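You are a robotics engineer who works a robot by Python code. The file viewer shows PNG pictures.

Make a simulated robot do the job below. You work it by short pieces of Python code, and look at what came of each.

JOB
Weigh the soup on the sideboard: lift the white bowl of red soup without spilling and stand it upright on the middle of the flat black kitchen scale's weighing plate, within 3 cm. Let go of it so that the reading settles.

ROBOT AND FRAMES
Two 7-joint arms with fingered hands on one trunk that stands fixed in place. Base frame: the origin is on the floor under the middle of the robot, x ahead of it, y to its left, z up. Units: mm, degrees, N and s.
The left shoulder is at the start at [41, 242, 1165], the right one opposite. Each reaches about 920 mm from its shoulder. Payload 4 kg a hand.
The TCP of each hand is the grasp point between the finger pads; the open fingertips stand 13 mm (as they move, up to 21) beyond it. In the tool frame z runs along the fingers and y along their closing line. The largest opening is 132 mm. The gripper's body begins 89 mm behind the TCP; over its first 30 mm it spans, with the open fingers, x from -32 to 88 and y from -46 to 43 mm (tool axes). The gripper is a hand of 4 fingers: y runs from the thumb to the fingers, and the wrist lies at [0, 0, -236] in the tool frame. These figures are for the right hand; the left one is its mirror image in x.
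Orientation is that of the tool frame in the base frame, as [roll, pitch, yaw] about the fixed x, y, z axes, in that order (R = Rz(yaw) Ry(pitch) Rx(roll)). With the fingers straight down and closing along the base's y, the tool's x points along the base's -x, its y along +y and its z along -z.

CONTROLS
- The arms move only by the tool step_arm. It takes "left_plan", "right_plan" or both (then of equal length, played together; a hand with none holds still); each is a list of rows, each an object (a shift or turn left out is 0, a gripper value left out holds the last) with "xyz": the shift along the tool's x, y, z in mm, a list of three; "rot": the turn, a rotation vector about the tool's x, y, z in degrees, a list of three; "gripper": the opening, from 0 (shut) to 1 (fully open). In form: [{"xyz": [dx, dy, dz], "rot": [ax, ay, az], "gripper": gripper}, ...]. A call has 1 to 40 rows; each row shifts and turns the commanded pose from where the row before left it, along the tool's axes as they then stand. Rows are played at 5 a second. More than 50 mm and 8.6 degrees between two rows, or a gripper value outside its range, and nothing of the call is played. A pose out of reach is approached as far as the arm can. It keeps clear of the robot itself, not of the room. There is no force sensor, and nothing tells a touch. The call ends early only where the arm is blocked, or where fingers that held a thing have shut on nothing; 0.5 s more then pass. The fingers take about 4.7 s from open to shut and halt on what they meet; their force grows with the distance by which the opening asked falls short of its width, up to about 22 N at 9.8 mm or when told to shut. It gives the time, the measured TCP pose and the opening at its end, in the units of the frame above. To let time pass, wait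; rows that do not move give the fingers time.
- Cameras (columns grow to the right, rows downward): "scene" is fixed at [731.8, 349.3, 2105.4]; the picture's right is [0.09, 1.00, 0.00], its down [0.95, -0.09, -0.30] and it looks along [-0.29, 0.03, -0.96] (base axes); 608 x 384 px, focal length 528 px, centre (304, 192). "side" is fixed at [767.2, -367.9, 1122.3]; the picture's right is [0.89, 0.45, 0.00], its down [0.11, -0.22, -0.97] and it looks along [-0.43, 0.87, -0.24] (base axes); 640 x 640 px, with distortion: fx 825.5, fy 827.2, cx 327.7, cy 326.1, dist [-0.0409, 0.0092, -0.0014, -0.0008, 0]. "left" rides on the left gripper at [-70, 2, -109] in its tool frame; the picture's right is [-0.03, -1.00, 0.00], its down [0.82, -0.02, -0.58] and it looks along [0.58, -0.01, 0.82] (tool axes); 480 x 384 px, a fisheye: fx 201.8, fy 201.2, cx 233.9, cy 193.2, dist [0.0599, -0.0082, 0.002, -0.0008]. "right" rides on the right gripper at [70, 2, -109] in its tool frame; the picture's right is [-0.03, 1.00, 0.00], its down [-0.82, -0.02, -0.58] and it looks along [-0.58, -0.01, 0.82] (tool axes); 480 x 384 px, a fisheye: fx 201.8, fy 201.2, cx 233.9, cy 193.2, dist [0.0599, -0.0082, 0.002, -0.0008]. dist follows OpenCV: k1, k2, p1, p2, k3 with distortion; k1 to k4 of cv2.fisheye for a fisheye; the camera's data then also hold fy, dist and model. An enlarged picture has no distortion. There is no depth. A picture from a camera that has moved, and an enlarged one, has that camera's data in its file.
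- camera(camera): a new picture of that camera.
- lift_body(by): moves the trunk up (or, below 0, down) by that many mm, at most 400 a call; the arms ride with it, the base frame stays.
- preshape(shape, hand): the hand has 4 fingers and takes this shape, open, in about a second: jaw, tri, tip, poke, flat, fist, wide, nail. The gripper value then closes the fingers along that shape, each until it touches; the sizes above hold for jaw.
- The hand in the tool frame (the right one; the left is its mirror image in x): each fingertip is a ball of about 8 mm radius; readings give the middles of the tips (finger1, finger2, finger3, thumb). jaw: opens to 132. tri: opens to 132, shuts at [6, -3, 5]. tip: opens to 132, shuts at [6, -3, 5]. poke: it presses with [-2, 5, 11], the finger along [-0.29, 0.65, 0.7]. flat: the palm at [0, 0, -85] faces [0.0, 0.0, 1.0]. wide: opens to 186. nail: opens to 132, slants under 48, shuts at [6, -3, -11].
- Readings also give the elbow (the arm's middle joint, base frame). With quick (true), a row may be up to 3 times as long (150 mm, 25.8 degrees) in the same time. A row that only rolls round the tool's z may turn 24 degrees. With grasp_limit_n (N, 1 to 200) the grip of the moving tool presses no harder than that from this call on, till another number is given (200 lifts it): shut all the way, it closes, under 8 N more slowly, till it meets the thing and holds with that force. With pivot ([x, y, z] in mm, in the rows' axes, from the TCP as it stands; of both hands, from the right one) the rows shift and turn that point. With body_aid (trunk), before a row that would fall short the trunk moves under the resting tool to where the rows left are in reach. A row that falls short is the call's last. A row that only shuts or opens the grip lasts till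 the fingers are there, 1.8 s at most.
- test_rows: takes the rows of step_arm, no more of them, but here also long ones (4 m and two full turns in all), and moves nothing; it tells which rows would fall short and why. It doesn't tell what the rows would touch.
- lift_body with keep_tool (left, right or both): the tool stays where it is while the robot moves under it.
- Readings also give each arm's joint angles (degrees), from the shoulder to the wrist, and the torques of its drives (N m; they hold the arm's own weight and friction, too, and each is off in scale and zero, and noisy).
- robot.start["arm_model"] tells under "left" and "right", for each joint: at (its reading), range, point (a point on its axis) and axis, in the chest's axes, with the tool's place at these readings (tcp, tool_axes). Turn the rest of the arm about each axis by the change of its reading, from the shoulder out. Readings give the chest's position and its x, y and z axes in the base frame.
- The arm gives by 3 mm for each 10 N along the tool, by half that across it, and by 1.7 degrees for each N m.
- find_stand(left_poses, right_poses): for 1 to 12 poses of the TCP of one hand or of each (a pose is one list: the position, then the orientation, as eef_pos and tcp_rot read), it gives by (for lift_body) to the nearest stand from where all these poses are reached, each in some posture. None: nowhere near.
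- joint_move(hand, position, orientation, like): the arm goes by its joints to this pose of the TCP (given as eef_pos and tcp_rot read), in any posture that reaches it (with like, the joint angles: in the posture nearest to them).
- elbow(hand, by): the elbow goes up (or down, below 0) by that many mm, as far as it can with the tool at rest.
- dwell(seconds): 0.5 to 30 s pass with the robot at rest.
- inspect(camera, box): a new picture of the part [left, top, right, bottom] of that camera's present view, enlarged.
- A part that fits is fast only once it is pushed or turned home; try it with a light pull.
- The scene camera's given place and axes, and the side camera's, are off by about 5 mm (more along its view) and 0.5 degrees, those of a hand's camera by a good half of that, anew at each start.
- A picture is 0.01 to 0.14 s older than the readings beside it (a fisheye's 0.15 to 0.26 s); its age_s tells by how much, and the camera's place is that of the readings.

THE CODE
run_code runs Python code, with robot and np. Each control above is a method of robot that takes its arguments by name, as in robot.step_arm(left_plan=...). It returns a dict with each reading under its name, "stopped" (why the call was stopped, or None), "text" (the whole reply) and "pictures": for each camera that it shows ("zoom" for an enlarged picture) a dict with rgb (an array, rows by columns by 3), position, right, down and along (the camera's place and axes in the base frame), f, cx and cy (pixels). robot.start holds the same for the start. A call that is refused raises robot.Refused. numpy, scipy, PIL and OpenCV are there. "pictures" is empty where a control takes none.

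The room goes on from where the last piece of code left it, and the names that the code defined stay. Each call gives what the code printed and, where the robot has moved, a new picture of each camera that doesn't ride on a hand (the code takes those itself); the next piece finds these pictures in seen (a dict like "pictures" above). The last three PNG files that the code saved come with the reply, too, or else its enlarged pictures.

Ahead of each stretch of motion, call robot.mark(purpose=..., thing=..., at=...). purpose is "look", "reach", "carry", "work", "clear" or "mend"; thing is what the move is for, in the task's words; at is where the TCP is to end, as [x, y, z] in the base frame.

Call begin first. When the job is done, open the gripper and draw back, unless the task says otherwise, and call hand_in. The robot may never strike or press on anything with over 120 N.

Request:
begin()

```text
The code runs in /workdir/runs/start0.
t: 0.0
left_eef_pos: [345.8, 456.9, 1036.4]
left_tcp_rot: [-180.0, 0.0, -180.0]
left_gripper_width: 132.0
left_shape: jaw
left_fingertips: [[-17.3, 74.2, 4.8], [17.6, 74.2, 4.3], [18.3, -73.8, 5.3], [-17.4, -74.2, 4.9]]
left_joint angles: [30.2, 94.8, -9.1, 121.2, -77.4, 101.9, -58.9]
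left_joint torques: [6.86, 14.64, 7.02, -2.18, 0.08, -0.04, 0.25]
left_elbow: [57.5, 593.9, 1199.6]
right_eef_pos: [539.1, 74.5, 1074.2]
right_tcp_rot: [-180.0, 0.0, -180.0]
right_gripper_width: 131.9
right_shape: jaw
right_fingertips: [[18.3, 74.4, 6.0], [-17.8, 74.2, 4.7], [-18.4, -73.6, 4.8], [18.2, -74.1, 5.1]]
right_joint angles: [94.4, -4.6, -61.9, 64.8, 77.0, -115.2, -23.6]
right_joint torques: [20.4, -3.13, 4.68, 0.39, 0.16, -0.03, -0.07]
right_elbow: [390.5, -189.0, 1179.5]
trunk travel left (down, up): [-392.0, 363.0]
chest position: [22.5, -0.9, 1166.5]
chest axes: [[0.9968, 0.0, -0.0803], [0.0, 1.0, -0.0001], [0.0803, 0.0001, 0.9968]]
at 0 s; pictures: scene, side
```

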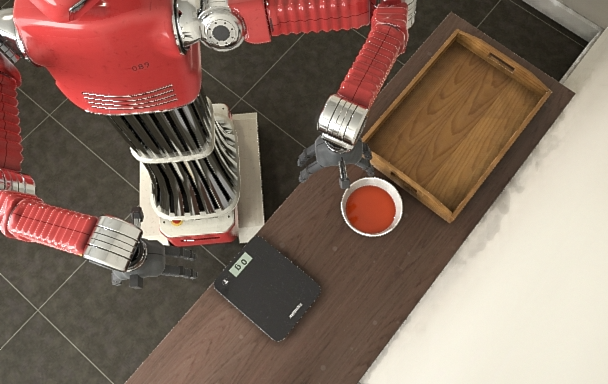

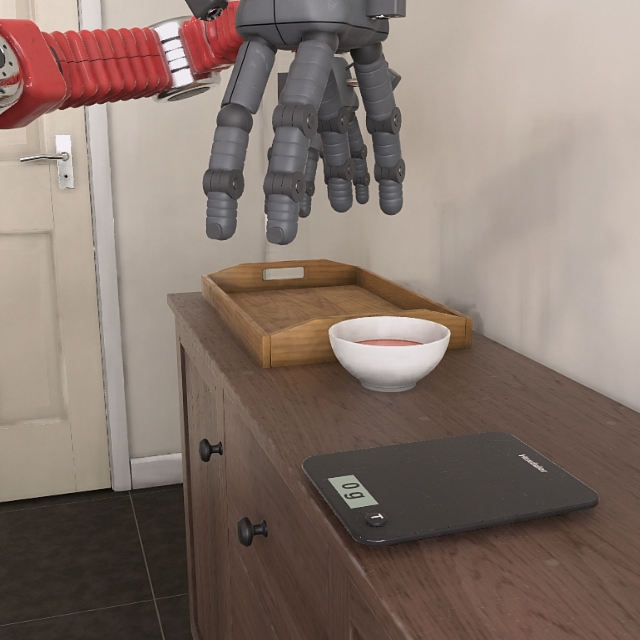

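```python
import json
from PIL import Image
print(robot.start.keys())
for k,v in robot.start['pictures'].items():
    print(k,{a:(b if a!='rgb' else b.shape) for a,b in v.items()})
print(robot.start['arm_model'])
z1=robot.inspect(camera='scene',box=[325,160,421,256])
z2=robot.inspect(camera='side',box=[310,280,470,410])
z3=robot.inspect(camera='scene',box=[200,225,335,355])
for z in (z1,z2,z3):
    print({a:(b if a!='rgb' else b.shape) for a,b in z['pictures']['zoom'].items()})
```

```text
dict_keys(['stopped', 'text', 't', 'left_eef_pos', 'left_tcp_rot', 'left_gripper_width', 'left_shape', 'left_fingertips', 'left_joint angles', 'left_joint torques', 'left_elbow', 'right_eef_pos', 'right_tcp_rot', 'right_gripper_width', 'right_shape', 'right_fingertips', 'right_joint angles', 'right_joint torques', 'right_elbow', 'trunk travel left (down, up)', 'chest position', 'chest axes', 'pictures', 'arm_model'])
scene {'position': array([ 731.8,  349.3, 2105.4]), 'right': array([0.0918, 0.9958, 0.    ]), 'down': array([ 0.9514, -0.0877, -0.2951]), 'along': array([-0.2939,  0.0271, -0.9555]), 'f': 527.5, 'cx': 304.0, 'cy': 192.0, 'age_s': 0.062, 'rgb': (384, 608, 3)}
right {'position': array([ 468.9,   74.5, 1182.1]), 'right': array([ 0.0248,  0.9997, -0.0018]), 'down': array([ 0.8173, -0.0192,  0.576 ]), 'along': array([ 0.5757, -0.0158, -0.8175]), 'f': 201.8, 'cx': 233.9, 'cy': 193.2, 'fy': 201.2, 'dist': array([ 0.0599, -0.0082,  0.002 , -0.0008]), 'model': 'fisheye', 'age_s': 0.191, 'rgb': (384, 480, 3)}
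left {'position': array([ 416.6,  457.1, 1144.4]), 'right': array([ 0.0251, -0.9997, -0.0015]), 'down': array([-0.816 , -0.0213,  0.5776]), 'along': array([-0.5775, -0.0132, -0.8163]), 'f': 201.8, 'cx': 233.9, 'cy': 193.2, 'fy': 201.2, 'dist': array([ 0.0599, -0.0082,  0.002 , -0.0008]), 'model': 'fisheye', 'age_s': 0.227, 'rgb': (384, 480, 3)}
side {'position': array([ 767.2, -367.9, 1122.3]), 'right': array([0.8939, 0.4482, 0.    ]), 'down': array([ 0.1086, -0.2165, -0.9702]), 'along': array([-0.4348,  0.8673, -0.2422]), 'f': 825.5, 'cx': 327.7, 'cy': 326.1, 'fy': 827.2, 'dist': array([-0.0409,  0.0092, -0.0014, -0.0008,  0.    ]), 'model': 'radial', 'age_s': 0.085, 'rgb': (640, 640, 3)}
{'left': {'at': [30.23, 94.84, -9.06, 121.24, -77.39, 101.86, -58.9], 'range': [[-66.0, 170.0], [-23.0, 147.0], [-147.0, 147.0], [2.0, 144.0], [-164.0, 164.0], [-115.0, 115.0], [-172.0, 172.0]], 'point': [[19.0, 170.3, 1.5], [19.0, 242.3, 1.5], [14.4, 348.0, 9.2], [32.7, 595.0, 38.4], [132.0, 568.7, 74.6], [313.7, 456.6, 135.0], [318.1, 456.6, 80.1]], 'axis': [[0.0, -1.0, -0.0001], [0.8636, 0.0, 0.5042], [0.0425, -0.9964, -0.0729], [0.3602, 0.0834, -0.9291], [-0.8189, 0.5054, -0.2721], [0.5147, 0.8564, 0.0415], [-0.0803, 0.0, 0.9968]], 'slides': [False, False, False, False, False, False, False], 'tcp': [332.7, 456.6, -100.6], 'tool_axes': [[-0.9968, -0.0002, -0.0803], [-0.0002, 1.0, 0.0], [0.0803, 0.0, -0.9968]]}, 'right': {'at': [94.41, -4.56, -61.88, 64.82, 77.04, -115.2, -23.57], 'range': [[-66.0, 170.0], [-23.0, 147.0], [-147.0, 147.0], [2.0, 144.0], [-164.0, 164.0], [-115.0, 115.0], [-172.0, 172.0]], 'point': [[19.0, -170.5, 1.4], [19.0, -242.5, 1.4], [124.4, -234.0, 9.6], [367.1, -187.2, 43.1], [430.3, -109.9, 86.6], [502.7, 74.2, 187.2], [507.2, 74.2, 132.4]], 'axis': [[0.0, -1.0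, -0.0001], [0.0777, 0.0001, -0.997], [0.9938, 0.0796, 0.0775], [-0.0311, -0.4699, 0.8822], [0.3264, 0.8295, 0.4533], [0.9137, -0.3997, 0.0736], [0.0802, -0.0001, -0.9968]], 'slides': [False, False, False, False, False, False, False], 'tcp': [521.7, 74.2, -48.4], 'tool_axes': [[-0.9968, -0.0001, -0.0802], [-0.0001, 1.0, -0.0001], [0.0802, -0.0001, -0.9968]]}}
{'position': array([ 731.8,  349.3, 2105.4]), 'right': array([0.0918, 0.9958, 0.    ]), 'down': array([ 0.9514, -0.0877, -0.2951]), 'along': array([-0.2939,  0.0271, -0.9555]), 'f': 2110.1, 'cx': 28.0, 'cy': 128.0, 'age_s': 0.062, 'rgb': (384, 608, 3)}
{'position': array([ 767.2, -367.9, 1122.3]), 'right': array([0.8939, 0.4482, 0.    ]), 'down': array([ 0.1086, -0.2165, -0.9702]), 'along': array([-0.4348,  0.8673, -0.2422]), 'f': 3295.1, 'cx': 70.5, 'cy': 244.2, 'age_s': 0.085, 'rgb': (640, 640, 3)}
{'position': array([ 731.8,  349.3, 2105.4]), 'right': array([0.0918, 0.9958, 0.    ]), 'down': array([ 0.9514, -0.0877, -0.2951]), 'along': array([-0.2939,  0.0271, -0.9555]), 'f': 1558.2, 'cx': 411.8, 'cy': -97.5, 'age_s': 0.062, 'rgb': (384, 608, 3)}
at 0 s; pictures: 002_zoom.png, 003_zoom.png, 004_zoom.png
```

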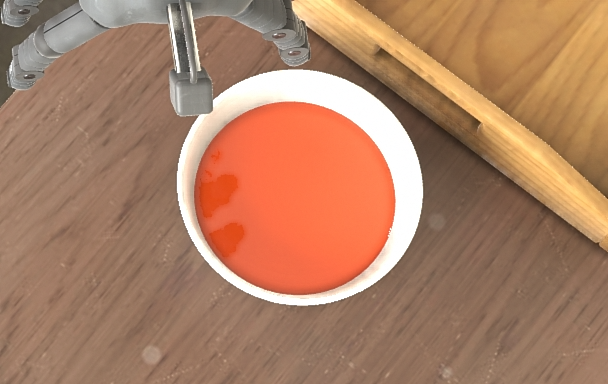

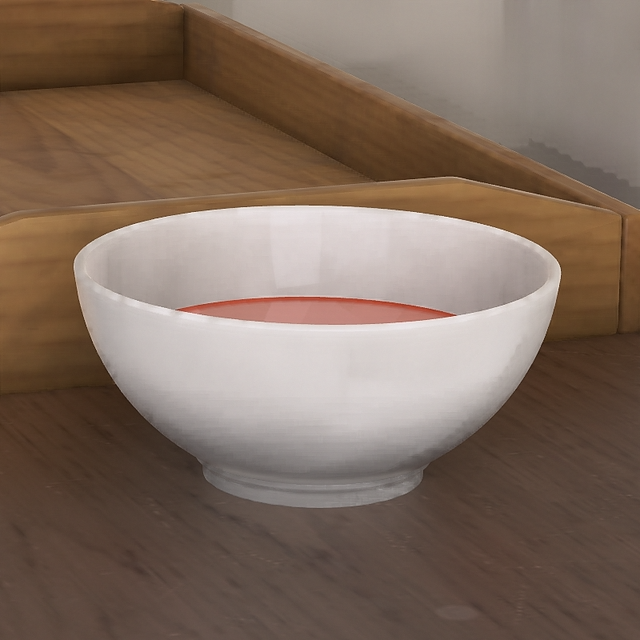

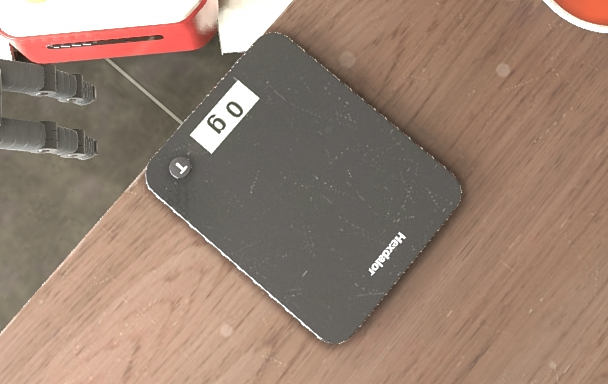

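```python
import cv2
from scipy.optimize import least_squares
from scipy.spatial.transform import Rotation as Rot
Z1,Z2,Z3=[z['pictures']['zoom'] for z in (z1,z2,z3)]
Z4=robot.inspect(camera='side',box=[290,330,610,650-10])['pictures']['zoom']
print({a:(b if a!='rgb' else b.shape) for a,b in Z4.items()})
def ray(c,u,v):
    fx=c['f'];fy=c.get('fy',fx)
    K=np.array([[fx,0,c['cx']],[0,fy,c['cy']],[0,0,1.]])
    p=np.array([[[u,v]]],float)
    if c.get('model')=='fisheye':
        x,y=cv2.fisheye.undistortPoints(p,K,np.array(c['dist']))[0,0]
    elif 'dist' in c:
        x,y=cv2.undistortPoints(p,K,np.array(c['dist']))[0,0]
    else:
        x,y=(u-c['cx'])/fx,(v-c['cy'])/fy
    d=c['along']+x*c['right']+y*c['down']
    return np.array(c['position']),d/np.linalg.norm(d)
def proj(c,P):
    P=np.atleast_2d(P).astype(float)-c['position']
    Q=np.stack([P@c['right'],P@c['down'],P@c['along']],1)
    fx=c['f'];fy=c.get('fy',fx)
    K=np.array([[fx,0,c['cx']],[0,fy,c['cy']],[0,0,1.]])
    if c.get('model')=='fisheye':
        return cv2.fisheye.projectPoints(Q[None],np.zeros(3),np.zeros(3),K,np.array(c['dist']))[0][0]
    return cv2.projectPoints(Q,np.zeros(3),np.zeros(3),K,np.array(c.get('dist',np.zeros(5))))[0][:,0]
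def onz(c,u,v,z):
    o,d=ray(c,u,v);return o+d*(z-o[2])/d[2]
def tri(*a):
    A=np.zeros((3,3));b=np.zeros(3);rs=[]
    for c,u,v in a:
        o,d=ray(c,u,v);M=np.eye(3)-np.outer(d,d);A+=M;b+=M@o;rs.append((o,M))
    p=np.linalg.solve(A,b)
    return p.round(1),[round(float(np.linalg.norm(M@(p-o))),1) for o,M in rs]
Image.fromarray(Z4['rgb']).save('a.png')
for k in ('left','right'):
    Image.fromarray(robot.start['pictures'][k]['rgb']).resize((960,768),Image.LANCZOS).save(k+'.png')
```

```text
{'position': array([ 767.2, -367.9, 1122.3]), 'right': array([0.8939, 0.4482, 0.    ]), 'down': array([ 0.1086, -0.2165, -0.9702]), 'along': array([-0.4348,  0.8673, -0.2422]), 'f': 1631.8, 'cx': 74.7, 'cy': 2.4, 'age_s': 0.085, 'rgb': (640, 640, 3)}
at 0 s; pictures: a.png, left.png, right.png
```

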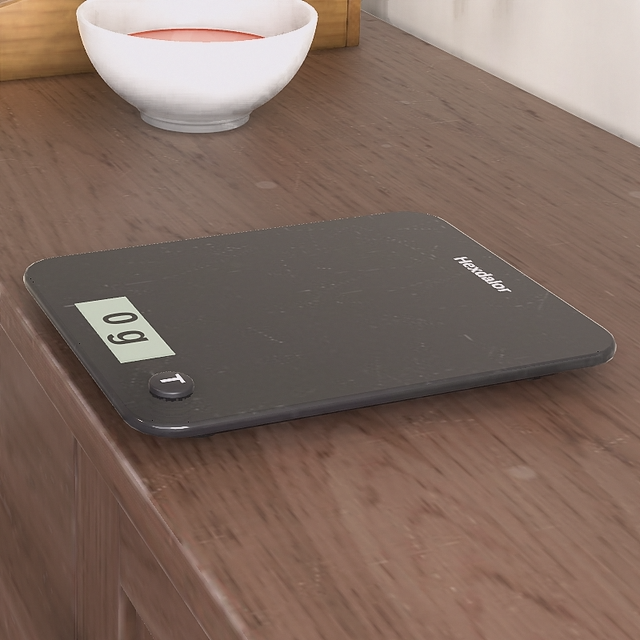

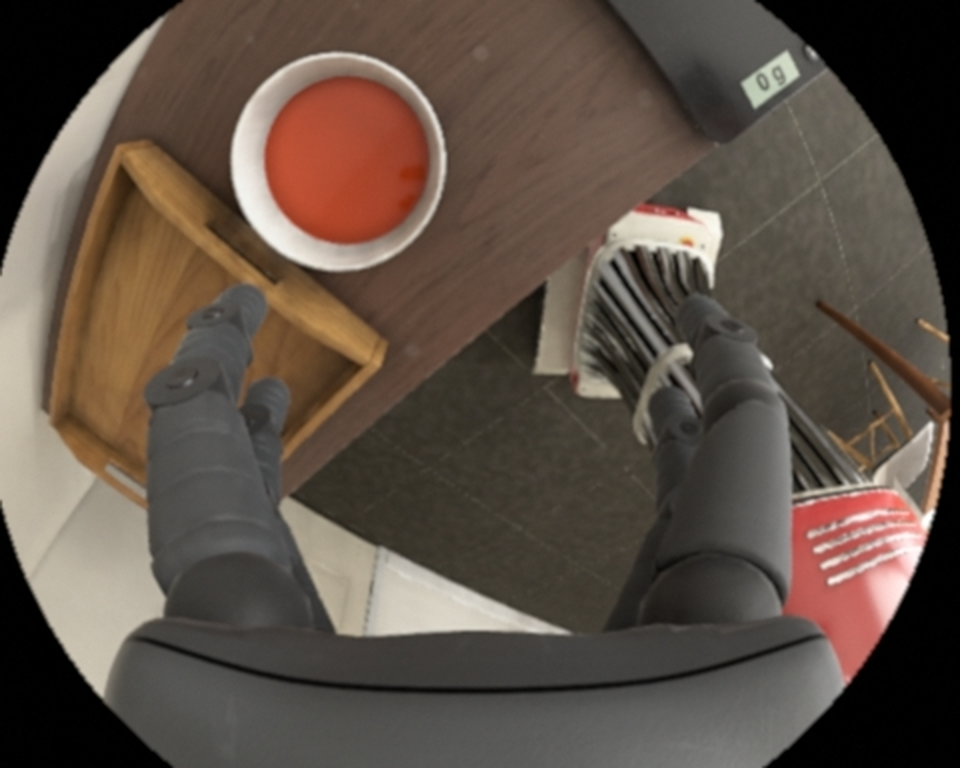

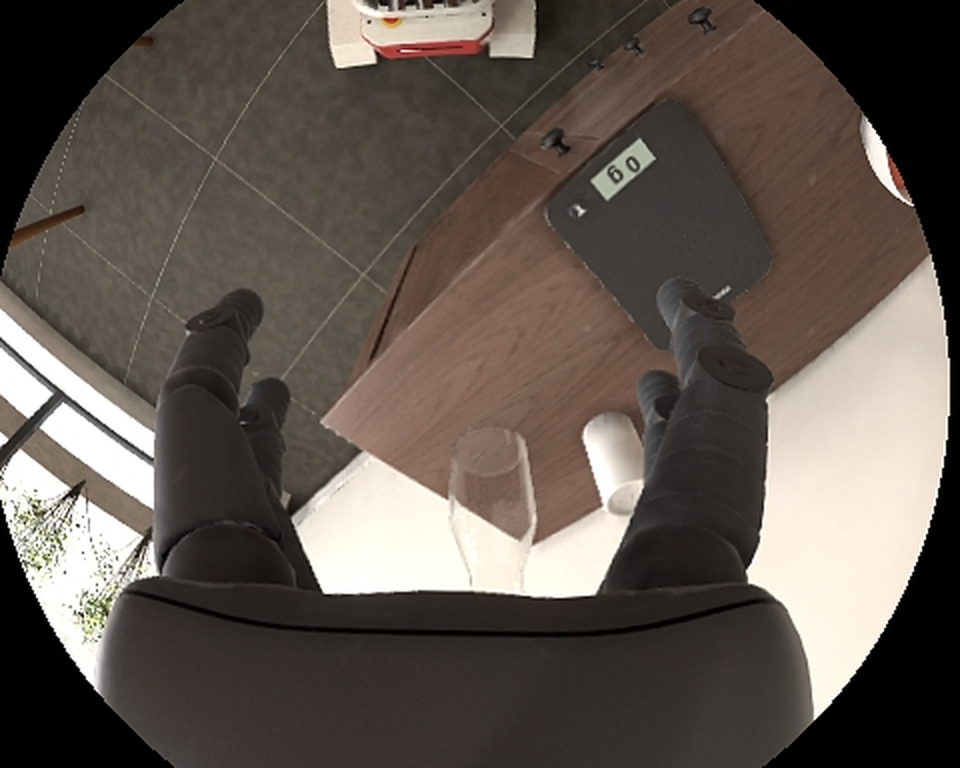

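```python
S=robot.start['pictures'];CL=S['left'];CR=S['right']
# spots on table
print('spot A',tri((Z3,503,71),(Z4,265,185),(CL,481/2,52/2)), tri((Z1,151,355),(Z4,265,185),(CR,812/2,181/2)), tri((Z1,151,355),(Z2,457,613)))
print('spot B',tri((Z3,226,329),(Z4,520,473),(CR,587/2,330/2)))
print('T',tri((Z3,180,167),(Z4,171,380),(CR,578/2,211/2)))
# display corners
print(tri((Z3,236,80),(Z4,75,303),(CR,641/2,139/2),(CL,740/2,84/2)))
print(tri((Z3,259,99),(Z4,127,296),(CR,656/2,158/2),(CL,786/2,52/2)) )
print(tri((Z3,213,153),(Z4,175,354),(CR,606/2,200/2)))
print(tri((Z3,190,134),(Z4,122,363),(CR,590/2,180/2)))
# rim outer pts
rimZ1=[(177,190),(423,190),(300,69),(300,305.5),(214,272),(388,270),(387,105)]
rimZ2=[(74,265),(561,270),(317,205.5),(317,331)]
rimL=[(231/2,160/2),(446/2,160/2),(340/2,52/2),(340/2,271/2)]
def res(p):
    r=[]
    th=np.linspace(0,2*np.pi,1440)
    C=np.stack([p[0]+p[3]*np.cos(th),p[1]+p[3]*np.sin(th),p[2]+0*th],1)
    for c,pts in ((Z1,rimZ1),(Z2,rimZ2),(CL,rimL)):
        q=proj(c,C);s=np.linalg.norm(c['position']-p[:3])/c['f']
        for u in pts: r.append(np.min(np.linalg.norm(q-u,axis=1))*s)
    return r
f=least_squares(res,[400,520,860,75]);print(f.x,np.round(f.fun,1))
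print(tri((Z1,300,188),(Z2,317.5,264)))
print(tri((Z1,300,188),(CL,338/2,160/2)))
print(tri((Z2,317.5,264),(CL,338/2,160/2)))
```

```text
spot A (array([481.8, 448.8, 801.9]), [4.9, 4.8, 0.6]) (array([479.2, 448.1, 799.8]), [6.4, 3.6, 4.6]) (array([482. , 448.1, 802.5]), [4.2, 4.2])
spot B (array([671. , 201.9, 798.2]), [5.0, 3.5, 4.4])
T (array([539.3, 173.4, 819.8]), [6.0, 3.1, 5.2])
(array([475.4, 229. , 815.5]), [4.1, 7.7, 10.0, 17.4])
(array([498.5, 231.4, 839.5]), [13.8, 12.7, 17.6, 25.1])
(array([529.2, 200.4, 816.4]), [6.7, 3.4, 6.1])
(array([512.3, 183.1, 817. ]), [6.1, 2.8, 6.2])
[399.42746548 545.03749108 868.90444305  75.49604482] [1.4 0.5 3.9 2.6 2.5 1.1 1.4 4.  3.6 2.6 1.7 1.2 1.6 2.7 1.7]
(array([400.3, 543.9, 870.4]), [4.9, 4.9])
(array([399.9, 548.2, 849.9]), [0.4, 0.4])
(array([399.2, 539.9, 872.4]), [2.4, 2.4])
at 0 s; pictures: none, as the robot has not moved
```

```python
def Rm(rpy): return Rot.from_euler('xyz',rpy,degrees=True).as_matrix()
def tips(r,h): return np.array(r[h+'_eef_pos'])+np.array(r[h+'_fingertips'])@Rm(r[h+'_tcp_rot']).T
TL=tips(robot.start,'left');TR=tips(robot.start,'right');print(TL,TR)
Z5=robot.inspect(camera='side',box=[190,80,420,260])['pictures']['zoom']
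Z6=robot.inspect(camera='scene',box=[140,130,400,295])['pictures']['zoom']
Z7=robot.inspect(camera='left',box=[100,15,240,145])['pictures']['zoom']
print({a:(b if a!='rgb' else b.shape) for a,b in Z7.items()})
def drawtips(c,name,T,s=2):
    im=cv2.resize(c['rgb'],None,fx=s,fy=s,interpolation=cv2.INTER_CUBIC)
    for P,q in zip(T,proj(c,T)):
        rr=8*c['f']/np.linalg.norm(P-c['position'])
        cv2.circle(im,(int(q[0]*s),int(q[1]*s)),int(rr*s),(0,255,0),1)
    Image.fromarray(im).save(name)
drawtips(Z5,'a.png',np.vstack([TL,TR]));drawtips(Z6,'b.png',np.vstack([TL,TR]))
print(proj(Z5,np.vstack([TL,TR]))*2,proj(Z6,np.vstack([TL,TR]))*2)
Image.fromarray(Z7['rgb']).resize((960,768),Image.LANCZOS).save('c.png')
```

```text
[[ 363.1  531.1 1031.6]
 [ 328.2  531.1 1032.1]
 [ 327.5  383.1 1031.1]
 [ 363.2  382.7 1031.5]] [[5.2080e+02 1.4890e+02 1.0682e+03]
 [5.5690e+02 1.4870e+02 1.0695e+03]
 [5.5750e+02 9.0000e-01 1.0694e+03]
 [5.2090e+02 4.0000e-01 1.0691e+03]]
{'position': array([ 416.6,  457.1, 1144.4]), 'right': array([ 0.0251, -0.9997, -0.0015]), 'down': array([-0.816 , -0.0213,  0.5776]), 'along': array([-0.5775, -0.0132, -0.8163]), 'f': 420.5, 'cx': 449.7, 'cy': 582.2, 'age_s': 0.227, 'rgb': (480, 480, 3)}
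[[ 961.10286148  800.74381223]
 [ 814.26787416  791.71903948]
 [ 466.98559865  860.5341928 ]
 [ 632.50148012  867.68123074]
 [ 857.36524536  811.9171016 ]
 [1126.73174939  813.98459386]
 [ 526.57043625  951.70820014]
 [ 191.92771244  934.07151037]] [[1083.41990753  181.17166581]
 [1073.8741501   110.81950337]
 [ 758.79524179  137.38726271]
 [ 764.9504873   209.21362   ]
 [ 253.0819911   576.66715358]
 [ 254.59188725  660.516769  ]
 [ -97.58909703  694.26827239]
 [ -97.53629005  608.29112858]]
at 0 s; pictures: a.png, b.png, c.png
```

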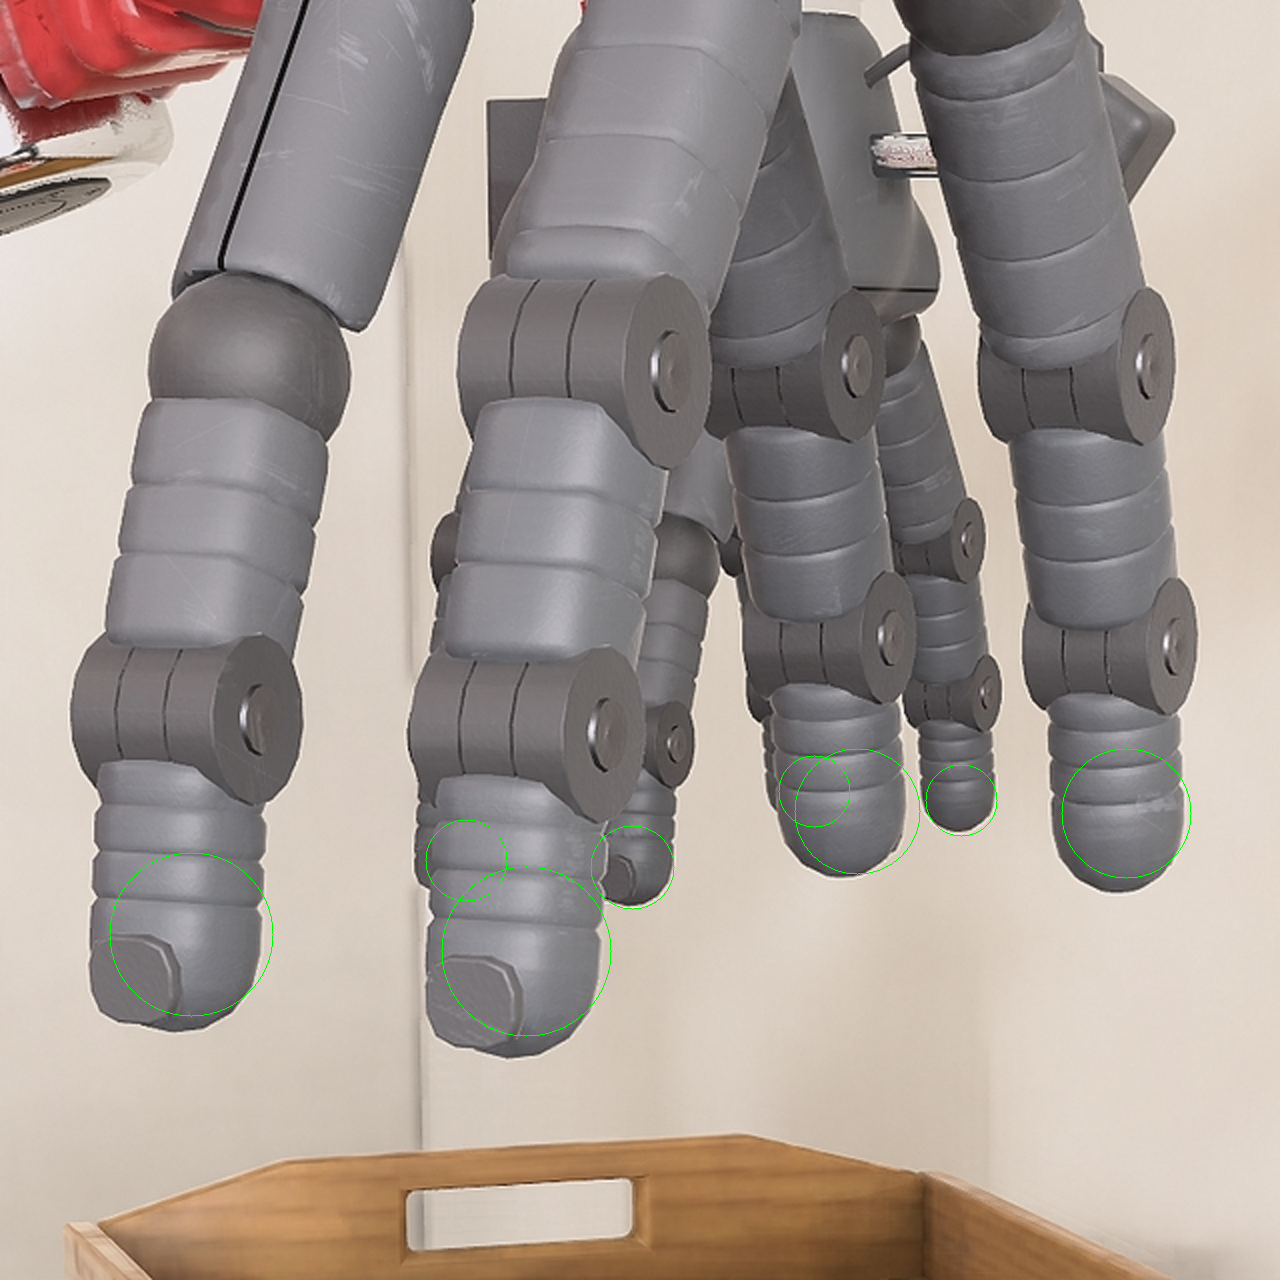

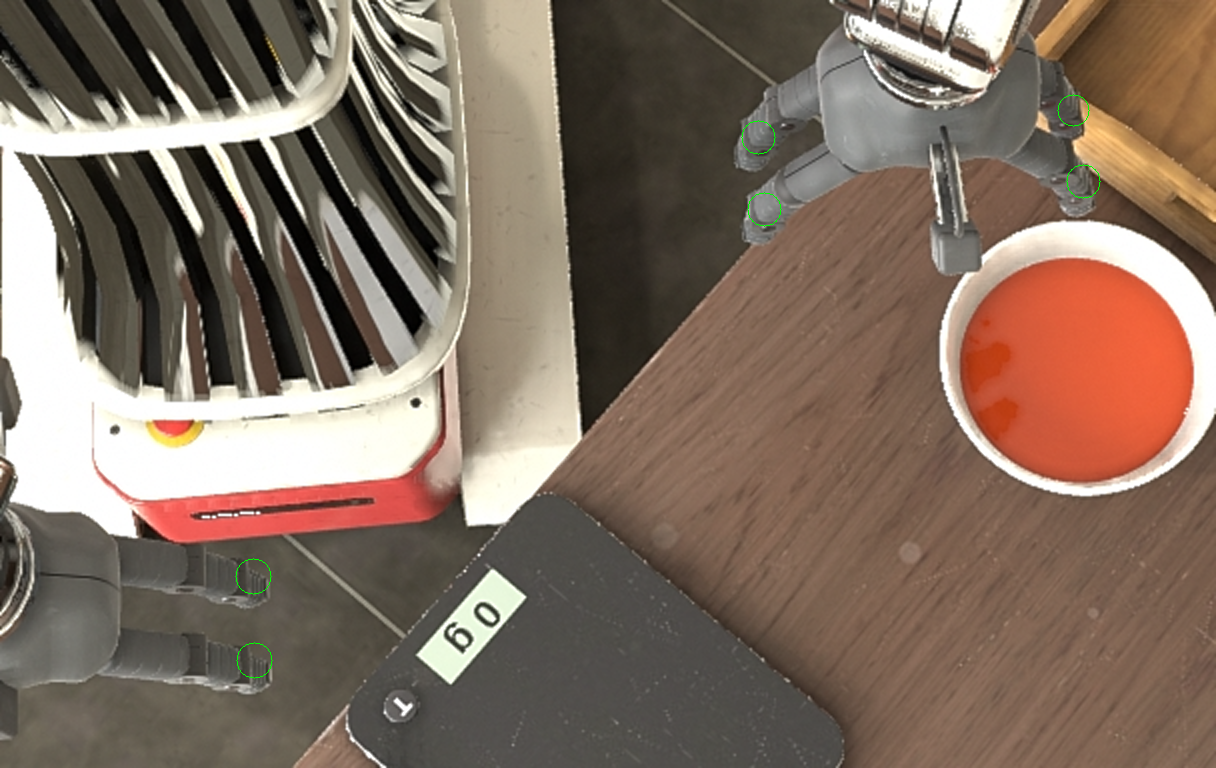

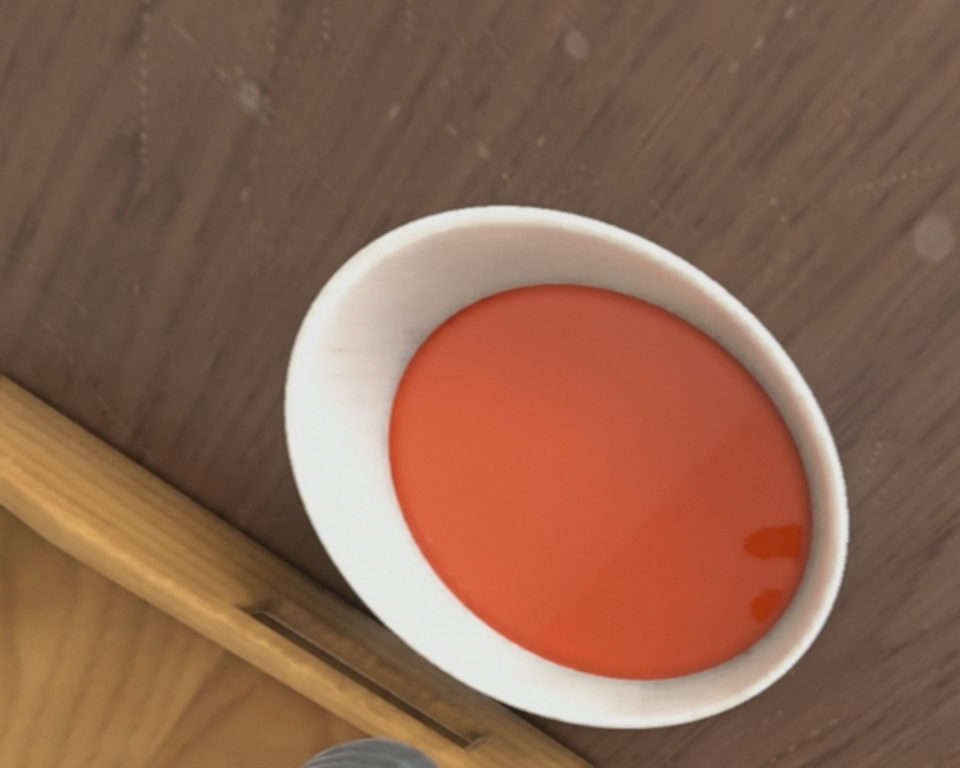

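```python
from scipy.ndimage import map_coordinates
def edge_pts(c,cen,rad,angs,w=10):
    # refine bright->dark outer edge of the rim along rays in image
    g=c['rgb'].astype(float).min(2);out=[]
    for a in angs:
        d=np.array([np.cos(a),np.sin(a)]);rr=np.arange(rad[0],rad[1],0.25)
        P=np.array(cen)+rr[:,None]*d
        v=map_coordinates(g,[P[:,1],P[:,0]],order=1)
        dv=v[8:]-v[:-8];i=np.argmin(dv);out.append(P[i+4])
    return np.array(out)
e1=edge_pts(Z1,(300,188),(110,132),[a for a in np.linspace(0,2*np.pi,24,endpoint=False) if not 3.6<a<4.1])
e7=edge_pts(Z7,(283,291),(115,185),np.linspace(0,2*np.pi,24,endpoint=False))
e2=np.array([(74,265),(561,270),(317,205.5),(200,210),(440,216),(120,229),(520,237),(317,329),(180,318),(450,322)])
cams={'scene':0,'side':1,'left':2,'right':3}
def adj(c,k,x):
    d=x[6*cams[k]:6*cams[k]+6];R=Rot.from_rotvec(np.radians(d[3:])).as_matrix()
    c=dict(c);c['position']=c['position']+d[:3]
    for a in('right','down','along'):c[a]=R@c[a]
    return c
obs={'A':[(Z3,'scene',503,71),(Z1,'scene',151,355),(Z4,'side',265,185),(Z2,'side',457,613),(Z7,'left',933/2,237/1.6),(CR,'right',812/2-.25,181/2-.25)],
'B':[(Z3,'scene',226,329),(Z4,'side',520,473),(CR,'right',587/2-.25,330/2-.25)],
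'T':[(Z3,'scene',180,167),(Z4,'side',171,380),(CR,'right',578/2-.25,211/2-.25)],
'd1':[(Z3,'scene',236,80),(Z4,'side',75,303),(CR,'right',641/2,139/2),(CL,'left',755/2,108/2)],
'd2':[(Z3,'scene',259,99),(Z4,'side',127,296),(CR,'right',656/2,158/2),(CL,'left',740/2,84/2)],
'd3':[(Z3,'scene',213,153),(Z4,'side',175,354),(CR,'right',606/2,200/2),(CL,'left',786/2,52/2)],
'd4':[(Z3,'scene',190,134),(Z4,'side',122,363),(CR,'right',590/2,180/2),(CL,'left',800/2,74/2)],
'C':[(Z1,'scene',447,372),(Z7,'left',249/2,97/1.6)]}
known=[(Z5,'side',TL[0],(957/2,796/2)),(Z5,'side',TL[3],(632/2,865/2)),(Z5,'side',TR[0],(839/2,814/2)),(Z5,'side',TR[1],(1118/2,826/2)),(Z5,'side',TR[2],(514/2,971/2)),(Z5,'side',TR[3],(177/2,948/2)),
(Z6,'scene',TR[0],(253/2,590/2)),(Z6,'scene',TR[1],(254/2,678/2))]
names=list(obs)
P0=[tri(*[(c,u,v) for c,k,u,v in obs[n]])[0] for n in names]
def circ_res(c,pts,p):
    r=[]
    th=np.linspace(0,2*np.pi,721)
    C=np.stack([p[0]+p[3]*np.cos(th),p[1]+p[3]*np.sin(th),p[2]+0*th],1)
    q=proj(c,C);s=((p[:3]-c['position'])@c['along'])/c['f']
    for u in pts:
        i=np.argmin(np.linalg.norm(q[:-1]-u,axis=1));t=q[i+1]-q[i];t/=np.linalg.norm(t)
        e=u-q[i];r.append((t[0]*e[1]-t[1]*e[0])*s)
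    return r
def res(x):
    r=[]
    for k,i in cams.items():
        s=(1 if i<2 else .55)
        r+=list(x[6*i:6*i+3]/(4*s))+list(x[6*i+3:6*i+6]/(.35*s))
    for j,n in enumerate(names):
        P=x[28+3*j:31+3*j]
        for c,k,u,v in obs[n]:
            o,d=ray(adj(c,k,x),u,v);e=P-o;r+=list((e-d*(d@e))/(1.0 if 'model' not in c else 1.5))
    for c,k,P,(u,v) in known:
        o,d=ray(adj(c,k,x),u,v);e=P-o;r+=list((e-d*(d@e))/(1 if k=='side' else 2))
    for c,k,e,w in((Z1,'scene',e1,1),(Z7,'left',e7,1),(Z2,'side',e2,.7)):
        r+=list(np.array(circ_res(adj(c,k,x),e,x[24:28]))/w)
    zs=[x[30+3*names.index(n)] for n in 'ABC'];r+=[(zs[0]-zs[1])*3,(zs[0]-zs[2])*3]
    return np.array(r)
f=least_squares(res,np.r_[np.zeros(24),398,545,868,73,np.ravel(P0)],loss='soft_l1',diff_step=None)
X=f.x;np.set_printoptions(suppress=True,precision=2)
print(X[:24].reshape(4,6));print('rim',X[24:28]);print(dict(zip(names,X[28:].reshape(-1,3).round(1).tolist())));print(np.abs(f.fun).max(),np.sqrt(np.mean(f.fun**2)))
zt=X[30];zs=X[28:].reshape(-1,3)[3:7,2].mean();print('table',zt,'scale',zs)
a3=adj(Z3,'scene',X);a4=adj(Z4,'side',X);a2=adj(Z2,'side',X);a1=adj(Z1,'scene',X);aS=adj(S['scene'],'scene',X);aD=adj(S['side'],'side',X)
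def inter(a,b,c,d):
    a,b,c,d=[np.r_[p,1.] for p in(a,b,c,d)];p=np.cross(np.cross(a,b),np.cross(c,d));return p[:2]/p[2]
E=[((150,163),(262,37)),((288,36),(458,178)),((460,204),(346,340)),((320,340),(150,190))]
cs=np.array([onz(a3,*inter(*E[i],*E[(i+1)%4]),zs) for i in range(4)]);print(cs,cs.mean(0))
E=[((26,283),(124,415)),((48,258),(400,212)),((442,219),(608,333)),((590,356),(175,427))]
cs2=np.array([onz(a4,*inter(*E[i],*E[(i+1)%4]),zs) for i in range(4)]);print(cs2,cs2.mean(0))
print('foot',onz(a2,203,476,zt),onz(a2,423,478,zt),onz(a2,313,508,zt))
print('soup',tri((a1,295,198),(adj(Z7,'left',X),599/2,481/1.6)))
print('tray',tri((aS,452,213),(aD,470,317)),tri((aS,361,139),(aD,266,334)),onz(aD,266,368,zt),onz(aD,470,347,zt))
print('wall',onz(aS,360,383,zt),onz(aS,575,93,zt),'front',onz(aS,125,383,zt),onz(aS,450,12,zt))
```

```text
[[-1.45  1.51  1.8  -0.07  0.26  0.03]
 [ 0.16  1.75  3.42 -0.31  0.01 -0.03]
 [-1.6  -1.19 -1.58  0.1   0.17  0.11]
 [ 3.52  3.97  0.41  0.15 -0.11  0.07]]
rim [394.85 545.64 869.26  74.84]
{'A': [478.1, 449.2, 801.3], 'B': [669.1, 203.1, 801.3], 'T': [538.0, 175.1, 822.5], 'd1': [470.0, 225.8, 821.0], 'd2': [486.8, 243.6, 820.1], 'd3': [528.2, 201.8, 819.6], 'd4': [511.8, 184.3, 820.4], 'C': [506.0, 632.3, 801.3]}
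1.8037112394279131 0.41296965626460563
table 801.3045781528616 scale 820.2683531780924
[[424.58 259.51 820.27]
 [577.94 412.18 820.27]
 [695.87 290.65 820.27]
 [543.41 139.15 820.27]] [560.45 275.37 820.27]
[[423.42 252.81 820.27]
 [579.19 406.07 820.27]
 [695.69 288.45 820.27]
 [541.86 134.92 820.27]] [560.04 270.56 820.27]
foot [365.01 528.17 801.3 ] [427.35 556.6  801.3 ] [407.66 514.8  801.3 ]
soup (array([403.7, 540.4, 867.5]), [2.2, 2.2])
tray (array([430.8, 745. , 848.4]), [6.1, 6.1]) (array([211.6, 547. , 845.2]), [5.3, 5.3]) [223.59 534.98 801.3 ] [436.49 753.25 801.3 ]
wall [798.59 473.45 801.3 ] [ 106.26 1155.48  801.3 ] front [748.59 -71.98 801.3 ] [-184.29  858.36  801.3 ]
at 0 s; pictures: none, as the robot has not moved
```

```python
RIM=X[24:28].copy()
# soup level
def res2(p):
    return circ_res(a1,np.array([(195,196),(395,198),(295,101),(296,294)]),[RIM[0],RIM[1],p[0],p[1]])+circ_res(a2,np.array([(317,297),(178,309),(455,315)]),[RIM[0],RIM[1],p[0],p[1]])
g=least_squares(res2,[845,62]);print('soup z,r',g.x,g.fun)
def make_rows(p0,R0,poses,grips=None):
    rows=[];p=np.array(p0,float);R=R0
    for i,(q,Q) in enumerate(poses):
        row={'xyz':(R.T@(np.array(q)-p)).round(3).tolist(),'rot':Rot.from_matrix(R.T@Q).as_rotvec(degrees=True).round(3).tolist()}
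        if grips is not None and grips[i] is not None: row['gripper']=float(grips[i])
        rows.append(row);p=np.array(q,float);R=Q
    return rows
def mj(n):
    t=np.arange(1,n+1)/n;return 10*t**3-15*t**4+6*t**5
def cosr(n):
    t=np.arange(1,n+1)/n;return (1-np.cos(np.pi*t))/2
def bez(P,s):
    P=[np.array(p,float) for p in P]
    while len(P)>1:P=[(1-s)*a+s*b for a,b in zip(P[:-1],P[1:])]
    return P[0]
def slerp(A,B,s): return A@Rot.from_rotvec(s*Rot.from_matrix(A.T@B).as_rotvec()).as_matrix()
RD=np.diag([-1.,1,-1]);RG=Rot.from_euler('z',-45,degrees=True).as_matrix()@RD
p0=np.array(robot.start['left_eef_pos']);R0=Rm(robot.start['left_tcp_rot'])
SC=(cs.mean(0)+cs2.mean(0))/2;print(SC)
way=[[395,545.6,905],[395,545.6,848],[395,545.6,900],[566,279,900],[566,279,867],[566,279,960]]
print(robot.test_rows(left_plan=make_rows(p0,R0,[(w,RG) for w in way]))['text'])
```

```text
soup z,r [841.92  62.18] [-0.66  0.62  0.56 -0.34 -0.21  0.01 -0.25]
[560.24 272.97 820.27]
every row is in reach
left fingertips at the last pose, as now bent (base frame): [[630.0, 318.0, 956.0], [605.0, 344.0, 956.0], [500.0, 239.0, 956.0], [526.0, 214.0, 956.0]]
at 0 s; pictures: scene, side
```

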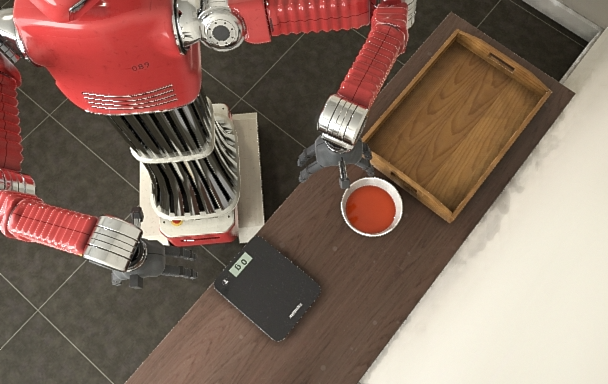

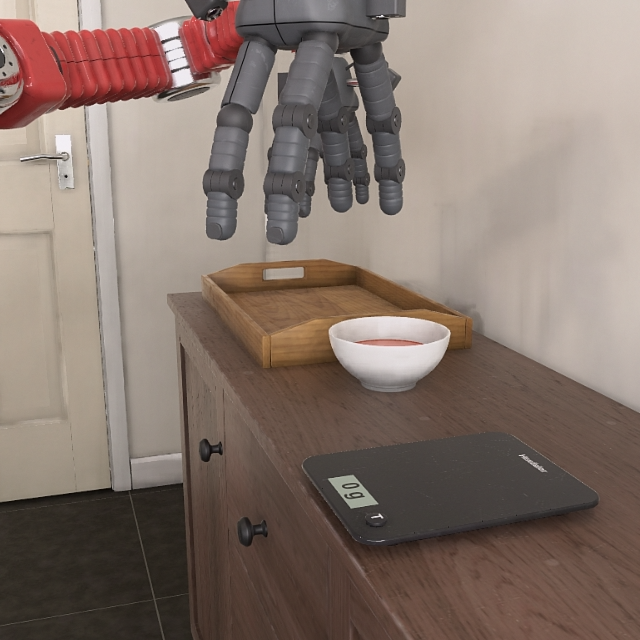

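```python
robot.mark(purpose='reach',thing='white bowl of red soup',at=[395,545.6,846])
r=robot.preshape(shape='wide',hand='left');print(r['text'])
p0=np.array(r['left_eef_pos']);R0=Rm(r['left_tcp_rot'])
P1=np.array([395,545.6,885.])
poses=[(bez([p0,[390,537,1000],P1+[0,0,60],P1],s),slerp(R0,RG,min(1,s*1.08))) for s in cosr(11)]
r=robot.step_arm(left_plan=make_rows(p0,R0,poses));print(r['text'])
c=robot.camera(camera='left')['pictures']['left']
Image.fromarray(c['rgb']).resize((960,768),Image.LANCZOS).save('a.png')
Z8=robot.inspect(camera='side',box=[280,190,500,410])['pictures']['zoom']
drawtips(adj(Z8,'side',X),'b.png',tips(r,'left'))
```

```text
t: 0.9
left_eef_pos: [345.5, 457.2, 1036.1]
left_tcp_rot: [-180.0, -0.1, -180.0]
left_gripper_width: 186.0
left_shape: wide
left_fingertips: [[-17.9, 101.3, -12.2], [17.4, 103.3, -12.3], [18.5, -102.2, -12.3], [-18.3, -100.8, -13.7]]
left_joint angles: [30.3, 95.0, -9.3, 121.2, -77.3, 101.6, -59.0]
left_joint torques: [7.09, 14.94, 6.91, -2.22, 0.1, -0.04, 0.23]
left_elbow: [57.1, 596.2, 1201.3]
right_eef_pos: [538.9, 74.8, 1073.7]
right_tcp_rot: [-180.0, -0.1, -180.0]
right_gripper_width: 131.9
right_shape: jaw
right_fingertips: [[18.3, 74.4, 6.0], [-17.8, 74.2, 4.7], [-18.4, -73.6, 4.8], [18.2, -74.1, 5.1]]
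right_joint angles: [94.4, -4.6, -61.9, 64.8, 77.0, -115.2, -23.6]
right_joint torques: [20.17, -3.1, 4.89, 0.7, 0.12, -0.01, -0.13]
right_elbow: [390.5, -189.0, 1179.5]
trunk travel left (down, up): [-392.0, 363.0]
chest position: [22.5, -0.9, 1166.5]
chest axes: [[0.9968, 0.0, -0.0803], [0.0, 1.0, -0.0001], [0.0803, 0.0001, 0.9968]]
t: 4.1
left_eef_pos: [394.7, 544.7, 887.6]
left_tcp_rot: [180.0, 0.1, 135.1]
left_gripper_width: 186.0
left_shape: wide
left_fingertips: [[-18.5, 101.2, -12.9], [18.4, 101.6, -12.5], [17.8, -102.5, -13.3], [-18.3, -100.8, -13.7]]
left_joint angles: [21.2, 89.9, -23.0, 104.2, -91.7, 83.8, -120.7]
left_joint torques: [8.76, 17.65, 7.89, -0.57, 0.18, 0.09, 0.21]
left_elbow: [74.2, 594.8, 1161.3]
right_eef_pos: [538.9, 74.7, 1073.8]
right_tcp_rot: [-180.0, -0.1, -180.0]
right_gripper_width: 131.9
right_shape: jaw
right_fingertips: [[18.3, 74.4, 6.0], [-17.8, 74.2, 4.7], [-18.4, -73.6, 4.8], [18.2, -74.1, 5.1]]
right_joint angles: [94.4, -4.6, -61.9, 64.8, 77.0, -115.2, -23.6]
right_joint torques: [20.29, -3.83, 4.41, 0.38, 0.17, -0.09, -0.18]
right_elbow: [390.5, -189.0, 1179.5]
left joints allow a turn about the tool's z of: [50.0, -290.0]
trunk travel left (down, up): [-392.0, 363.0]
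chest position: [22.5, -0.9, 1166.5]
chest axes: [[0.9968, 0.0, -0.0803], [0.0, 1.0, 0.0], [0.0803, 0.0, 0.9968]]
at 4 s; pictures: scene, side, a.png, b.png
```

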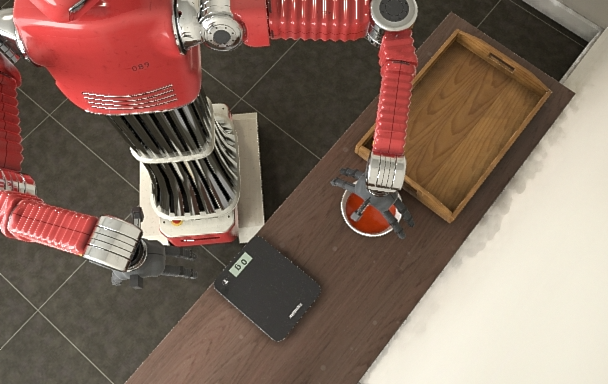

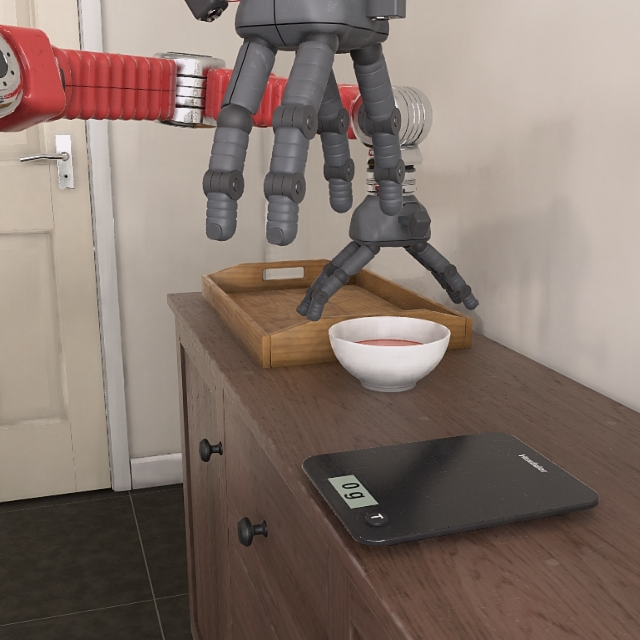

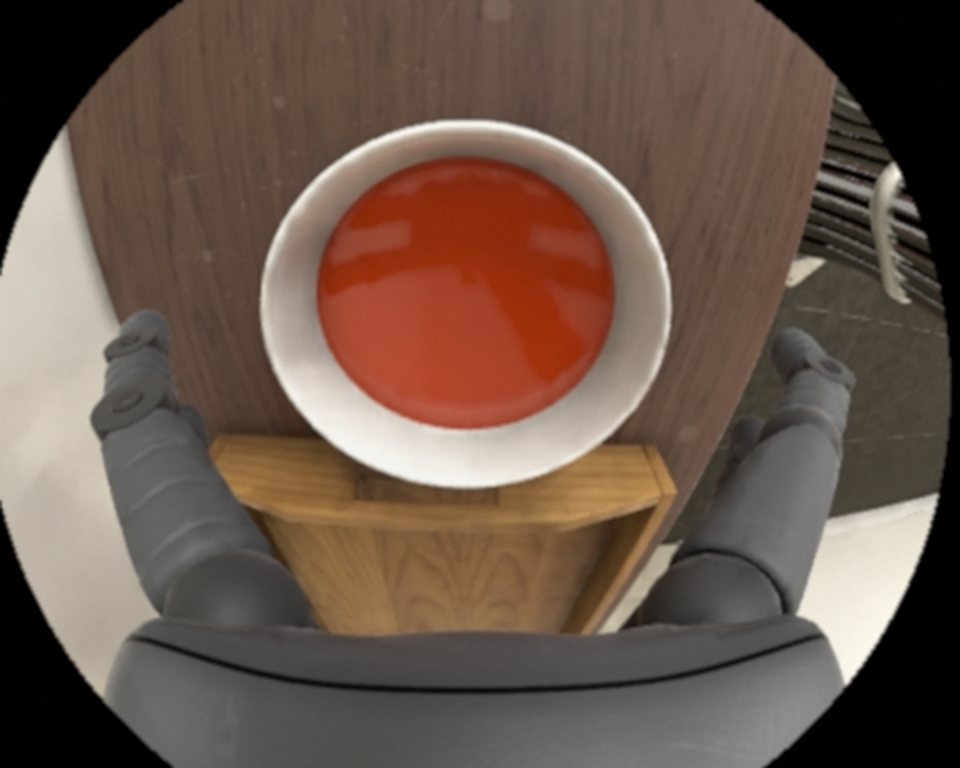

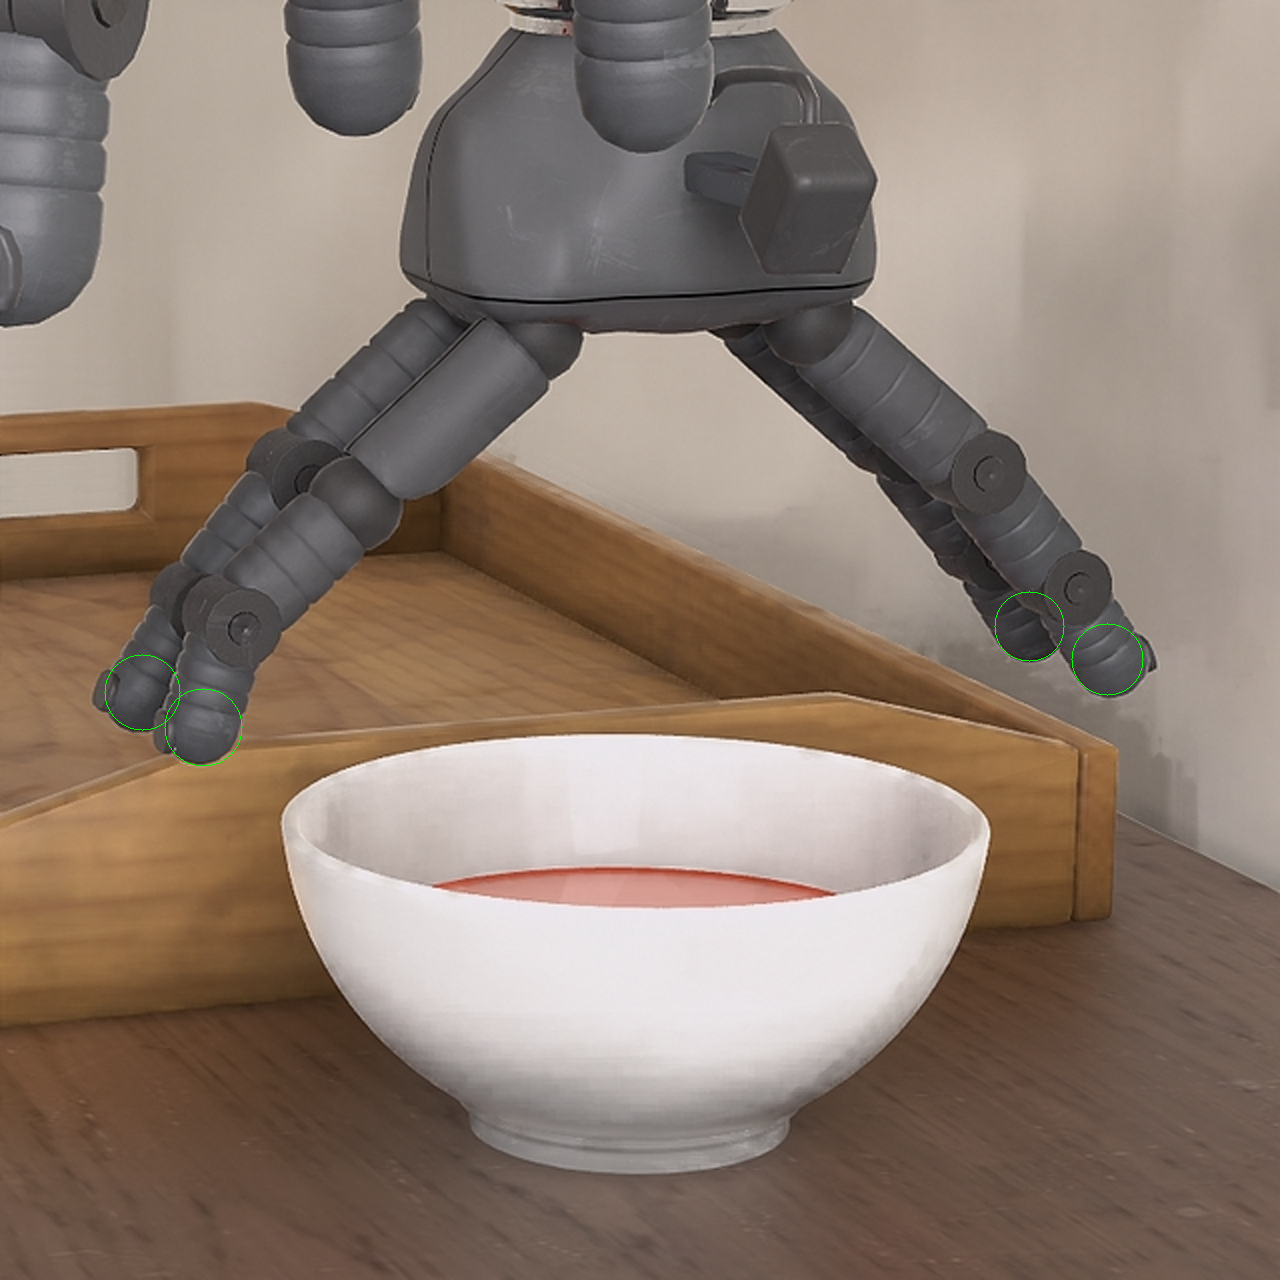

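```python
R1=r
def hand_adj(c,r):
    # apply the fitted left-camera correction in the tool frame
    d=X[12:18];Rs=Rm(robot.start['left_tcp_rot']);Rn=Rm(r['left_tcp_rot']);M=Rn@Rs.T
    x=np.zeros(24);x[12:15]=M@d[:3];x[15:18]=M@d[3:]
    return adj(c,'left',x)
eh=edge_pts(c,(233,152),(84,110),np.linspace(0,2*np.pi,36,endpoint=False))
for cc in (c,hand_adj(c,r)):
    g=least_squares(lambda p:circ_res(cc,eh,[p[0],p[1],p[2],74.9]),RIM[:3],loss='soft_l1');print(g.x,np.abs(g.fun).max())
    print(proj(cc,tips(r,'left'))*2)
drawtips(hand_adj(c,r),'a.png',tips(r,'left'),3)
Z9=robot.inspect(camera='scene',box=[320,155,430,250])['pictures']['zoom']
drawtips(adj(Z9,'scene',X),'b.png',tips(r,'left'))
```

```text
[395.78 547.94 870.95] 0.5215248814741613
[[154.51 338.78]
 [191.89 426.97]
 [748.68 436.78]
 [786.74 353.96]]
[393.62 548.59 869.66] 0.48036579750964903
[[147.56 335.18]
 [185.76 424.54]
 [750.   436.21]
 [789.08 351.97]]
at 4 s; pictures: a.png, b.png
```

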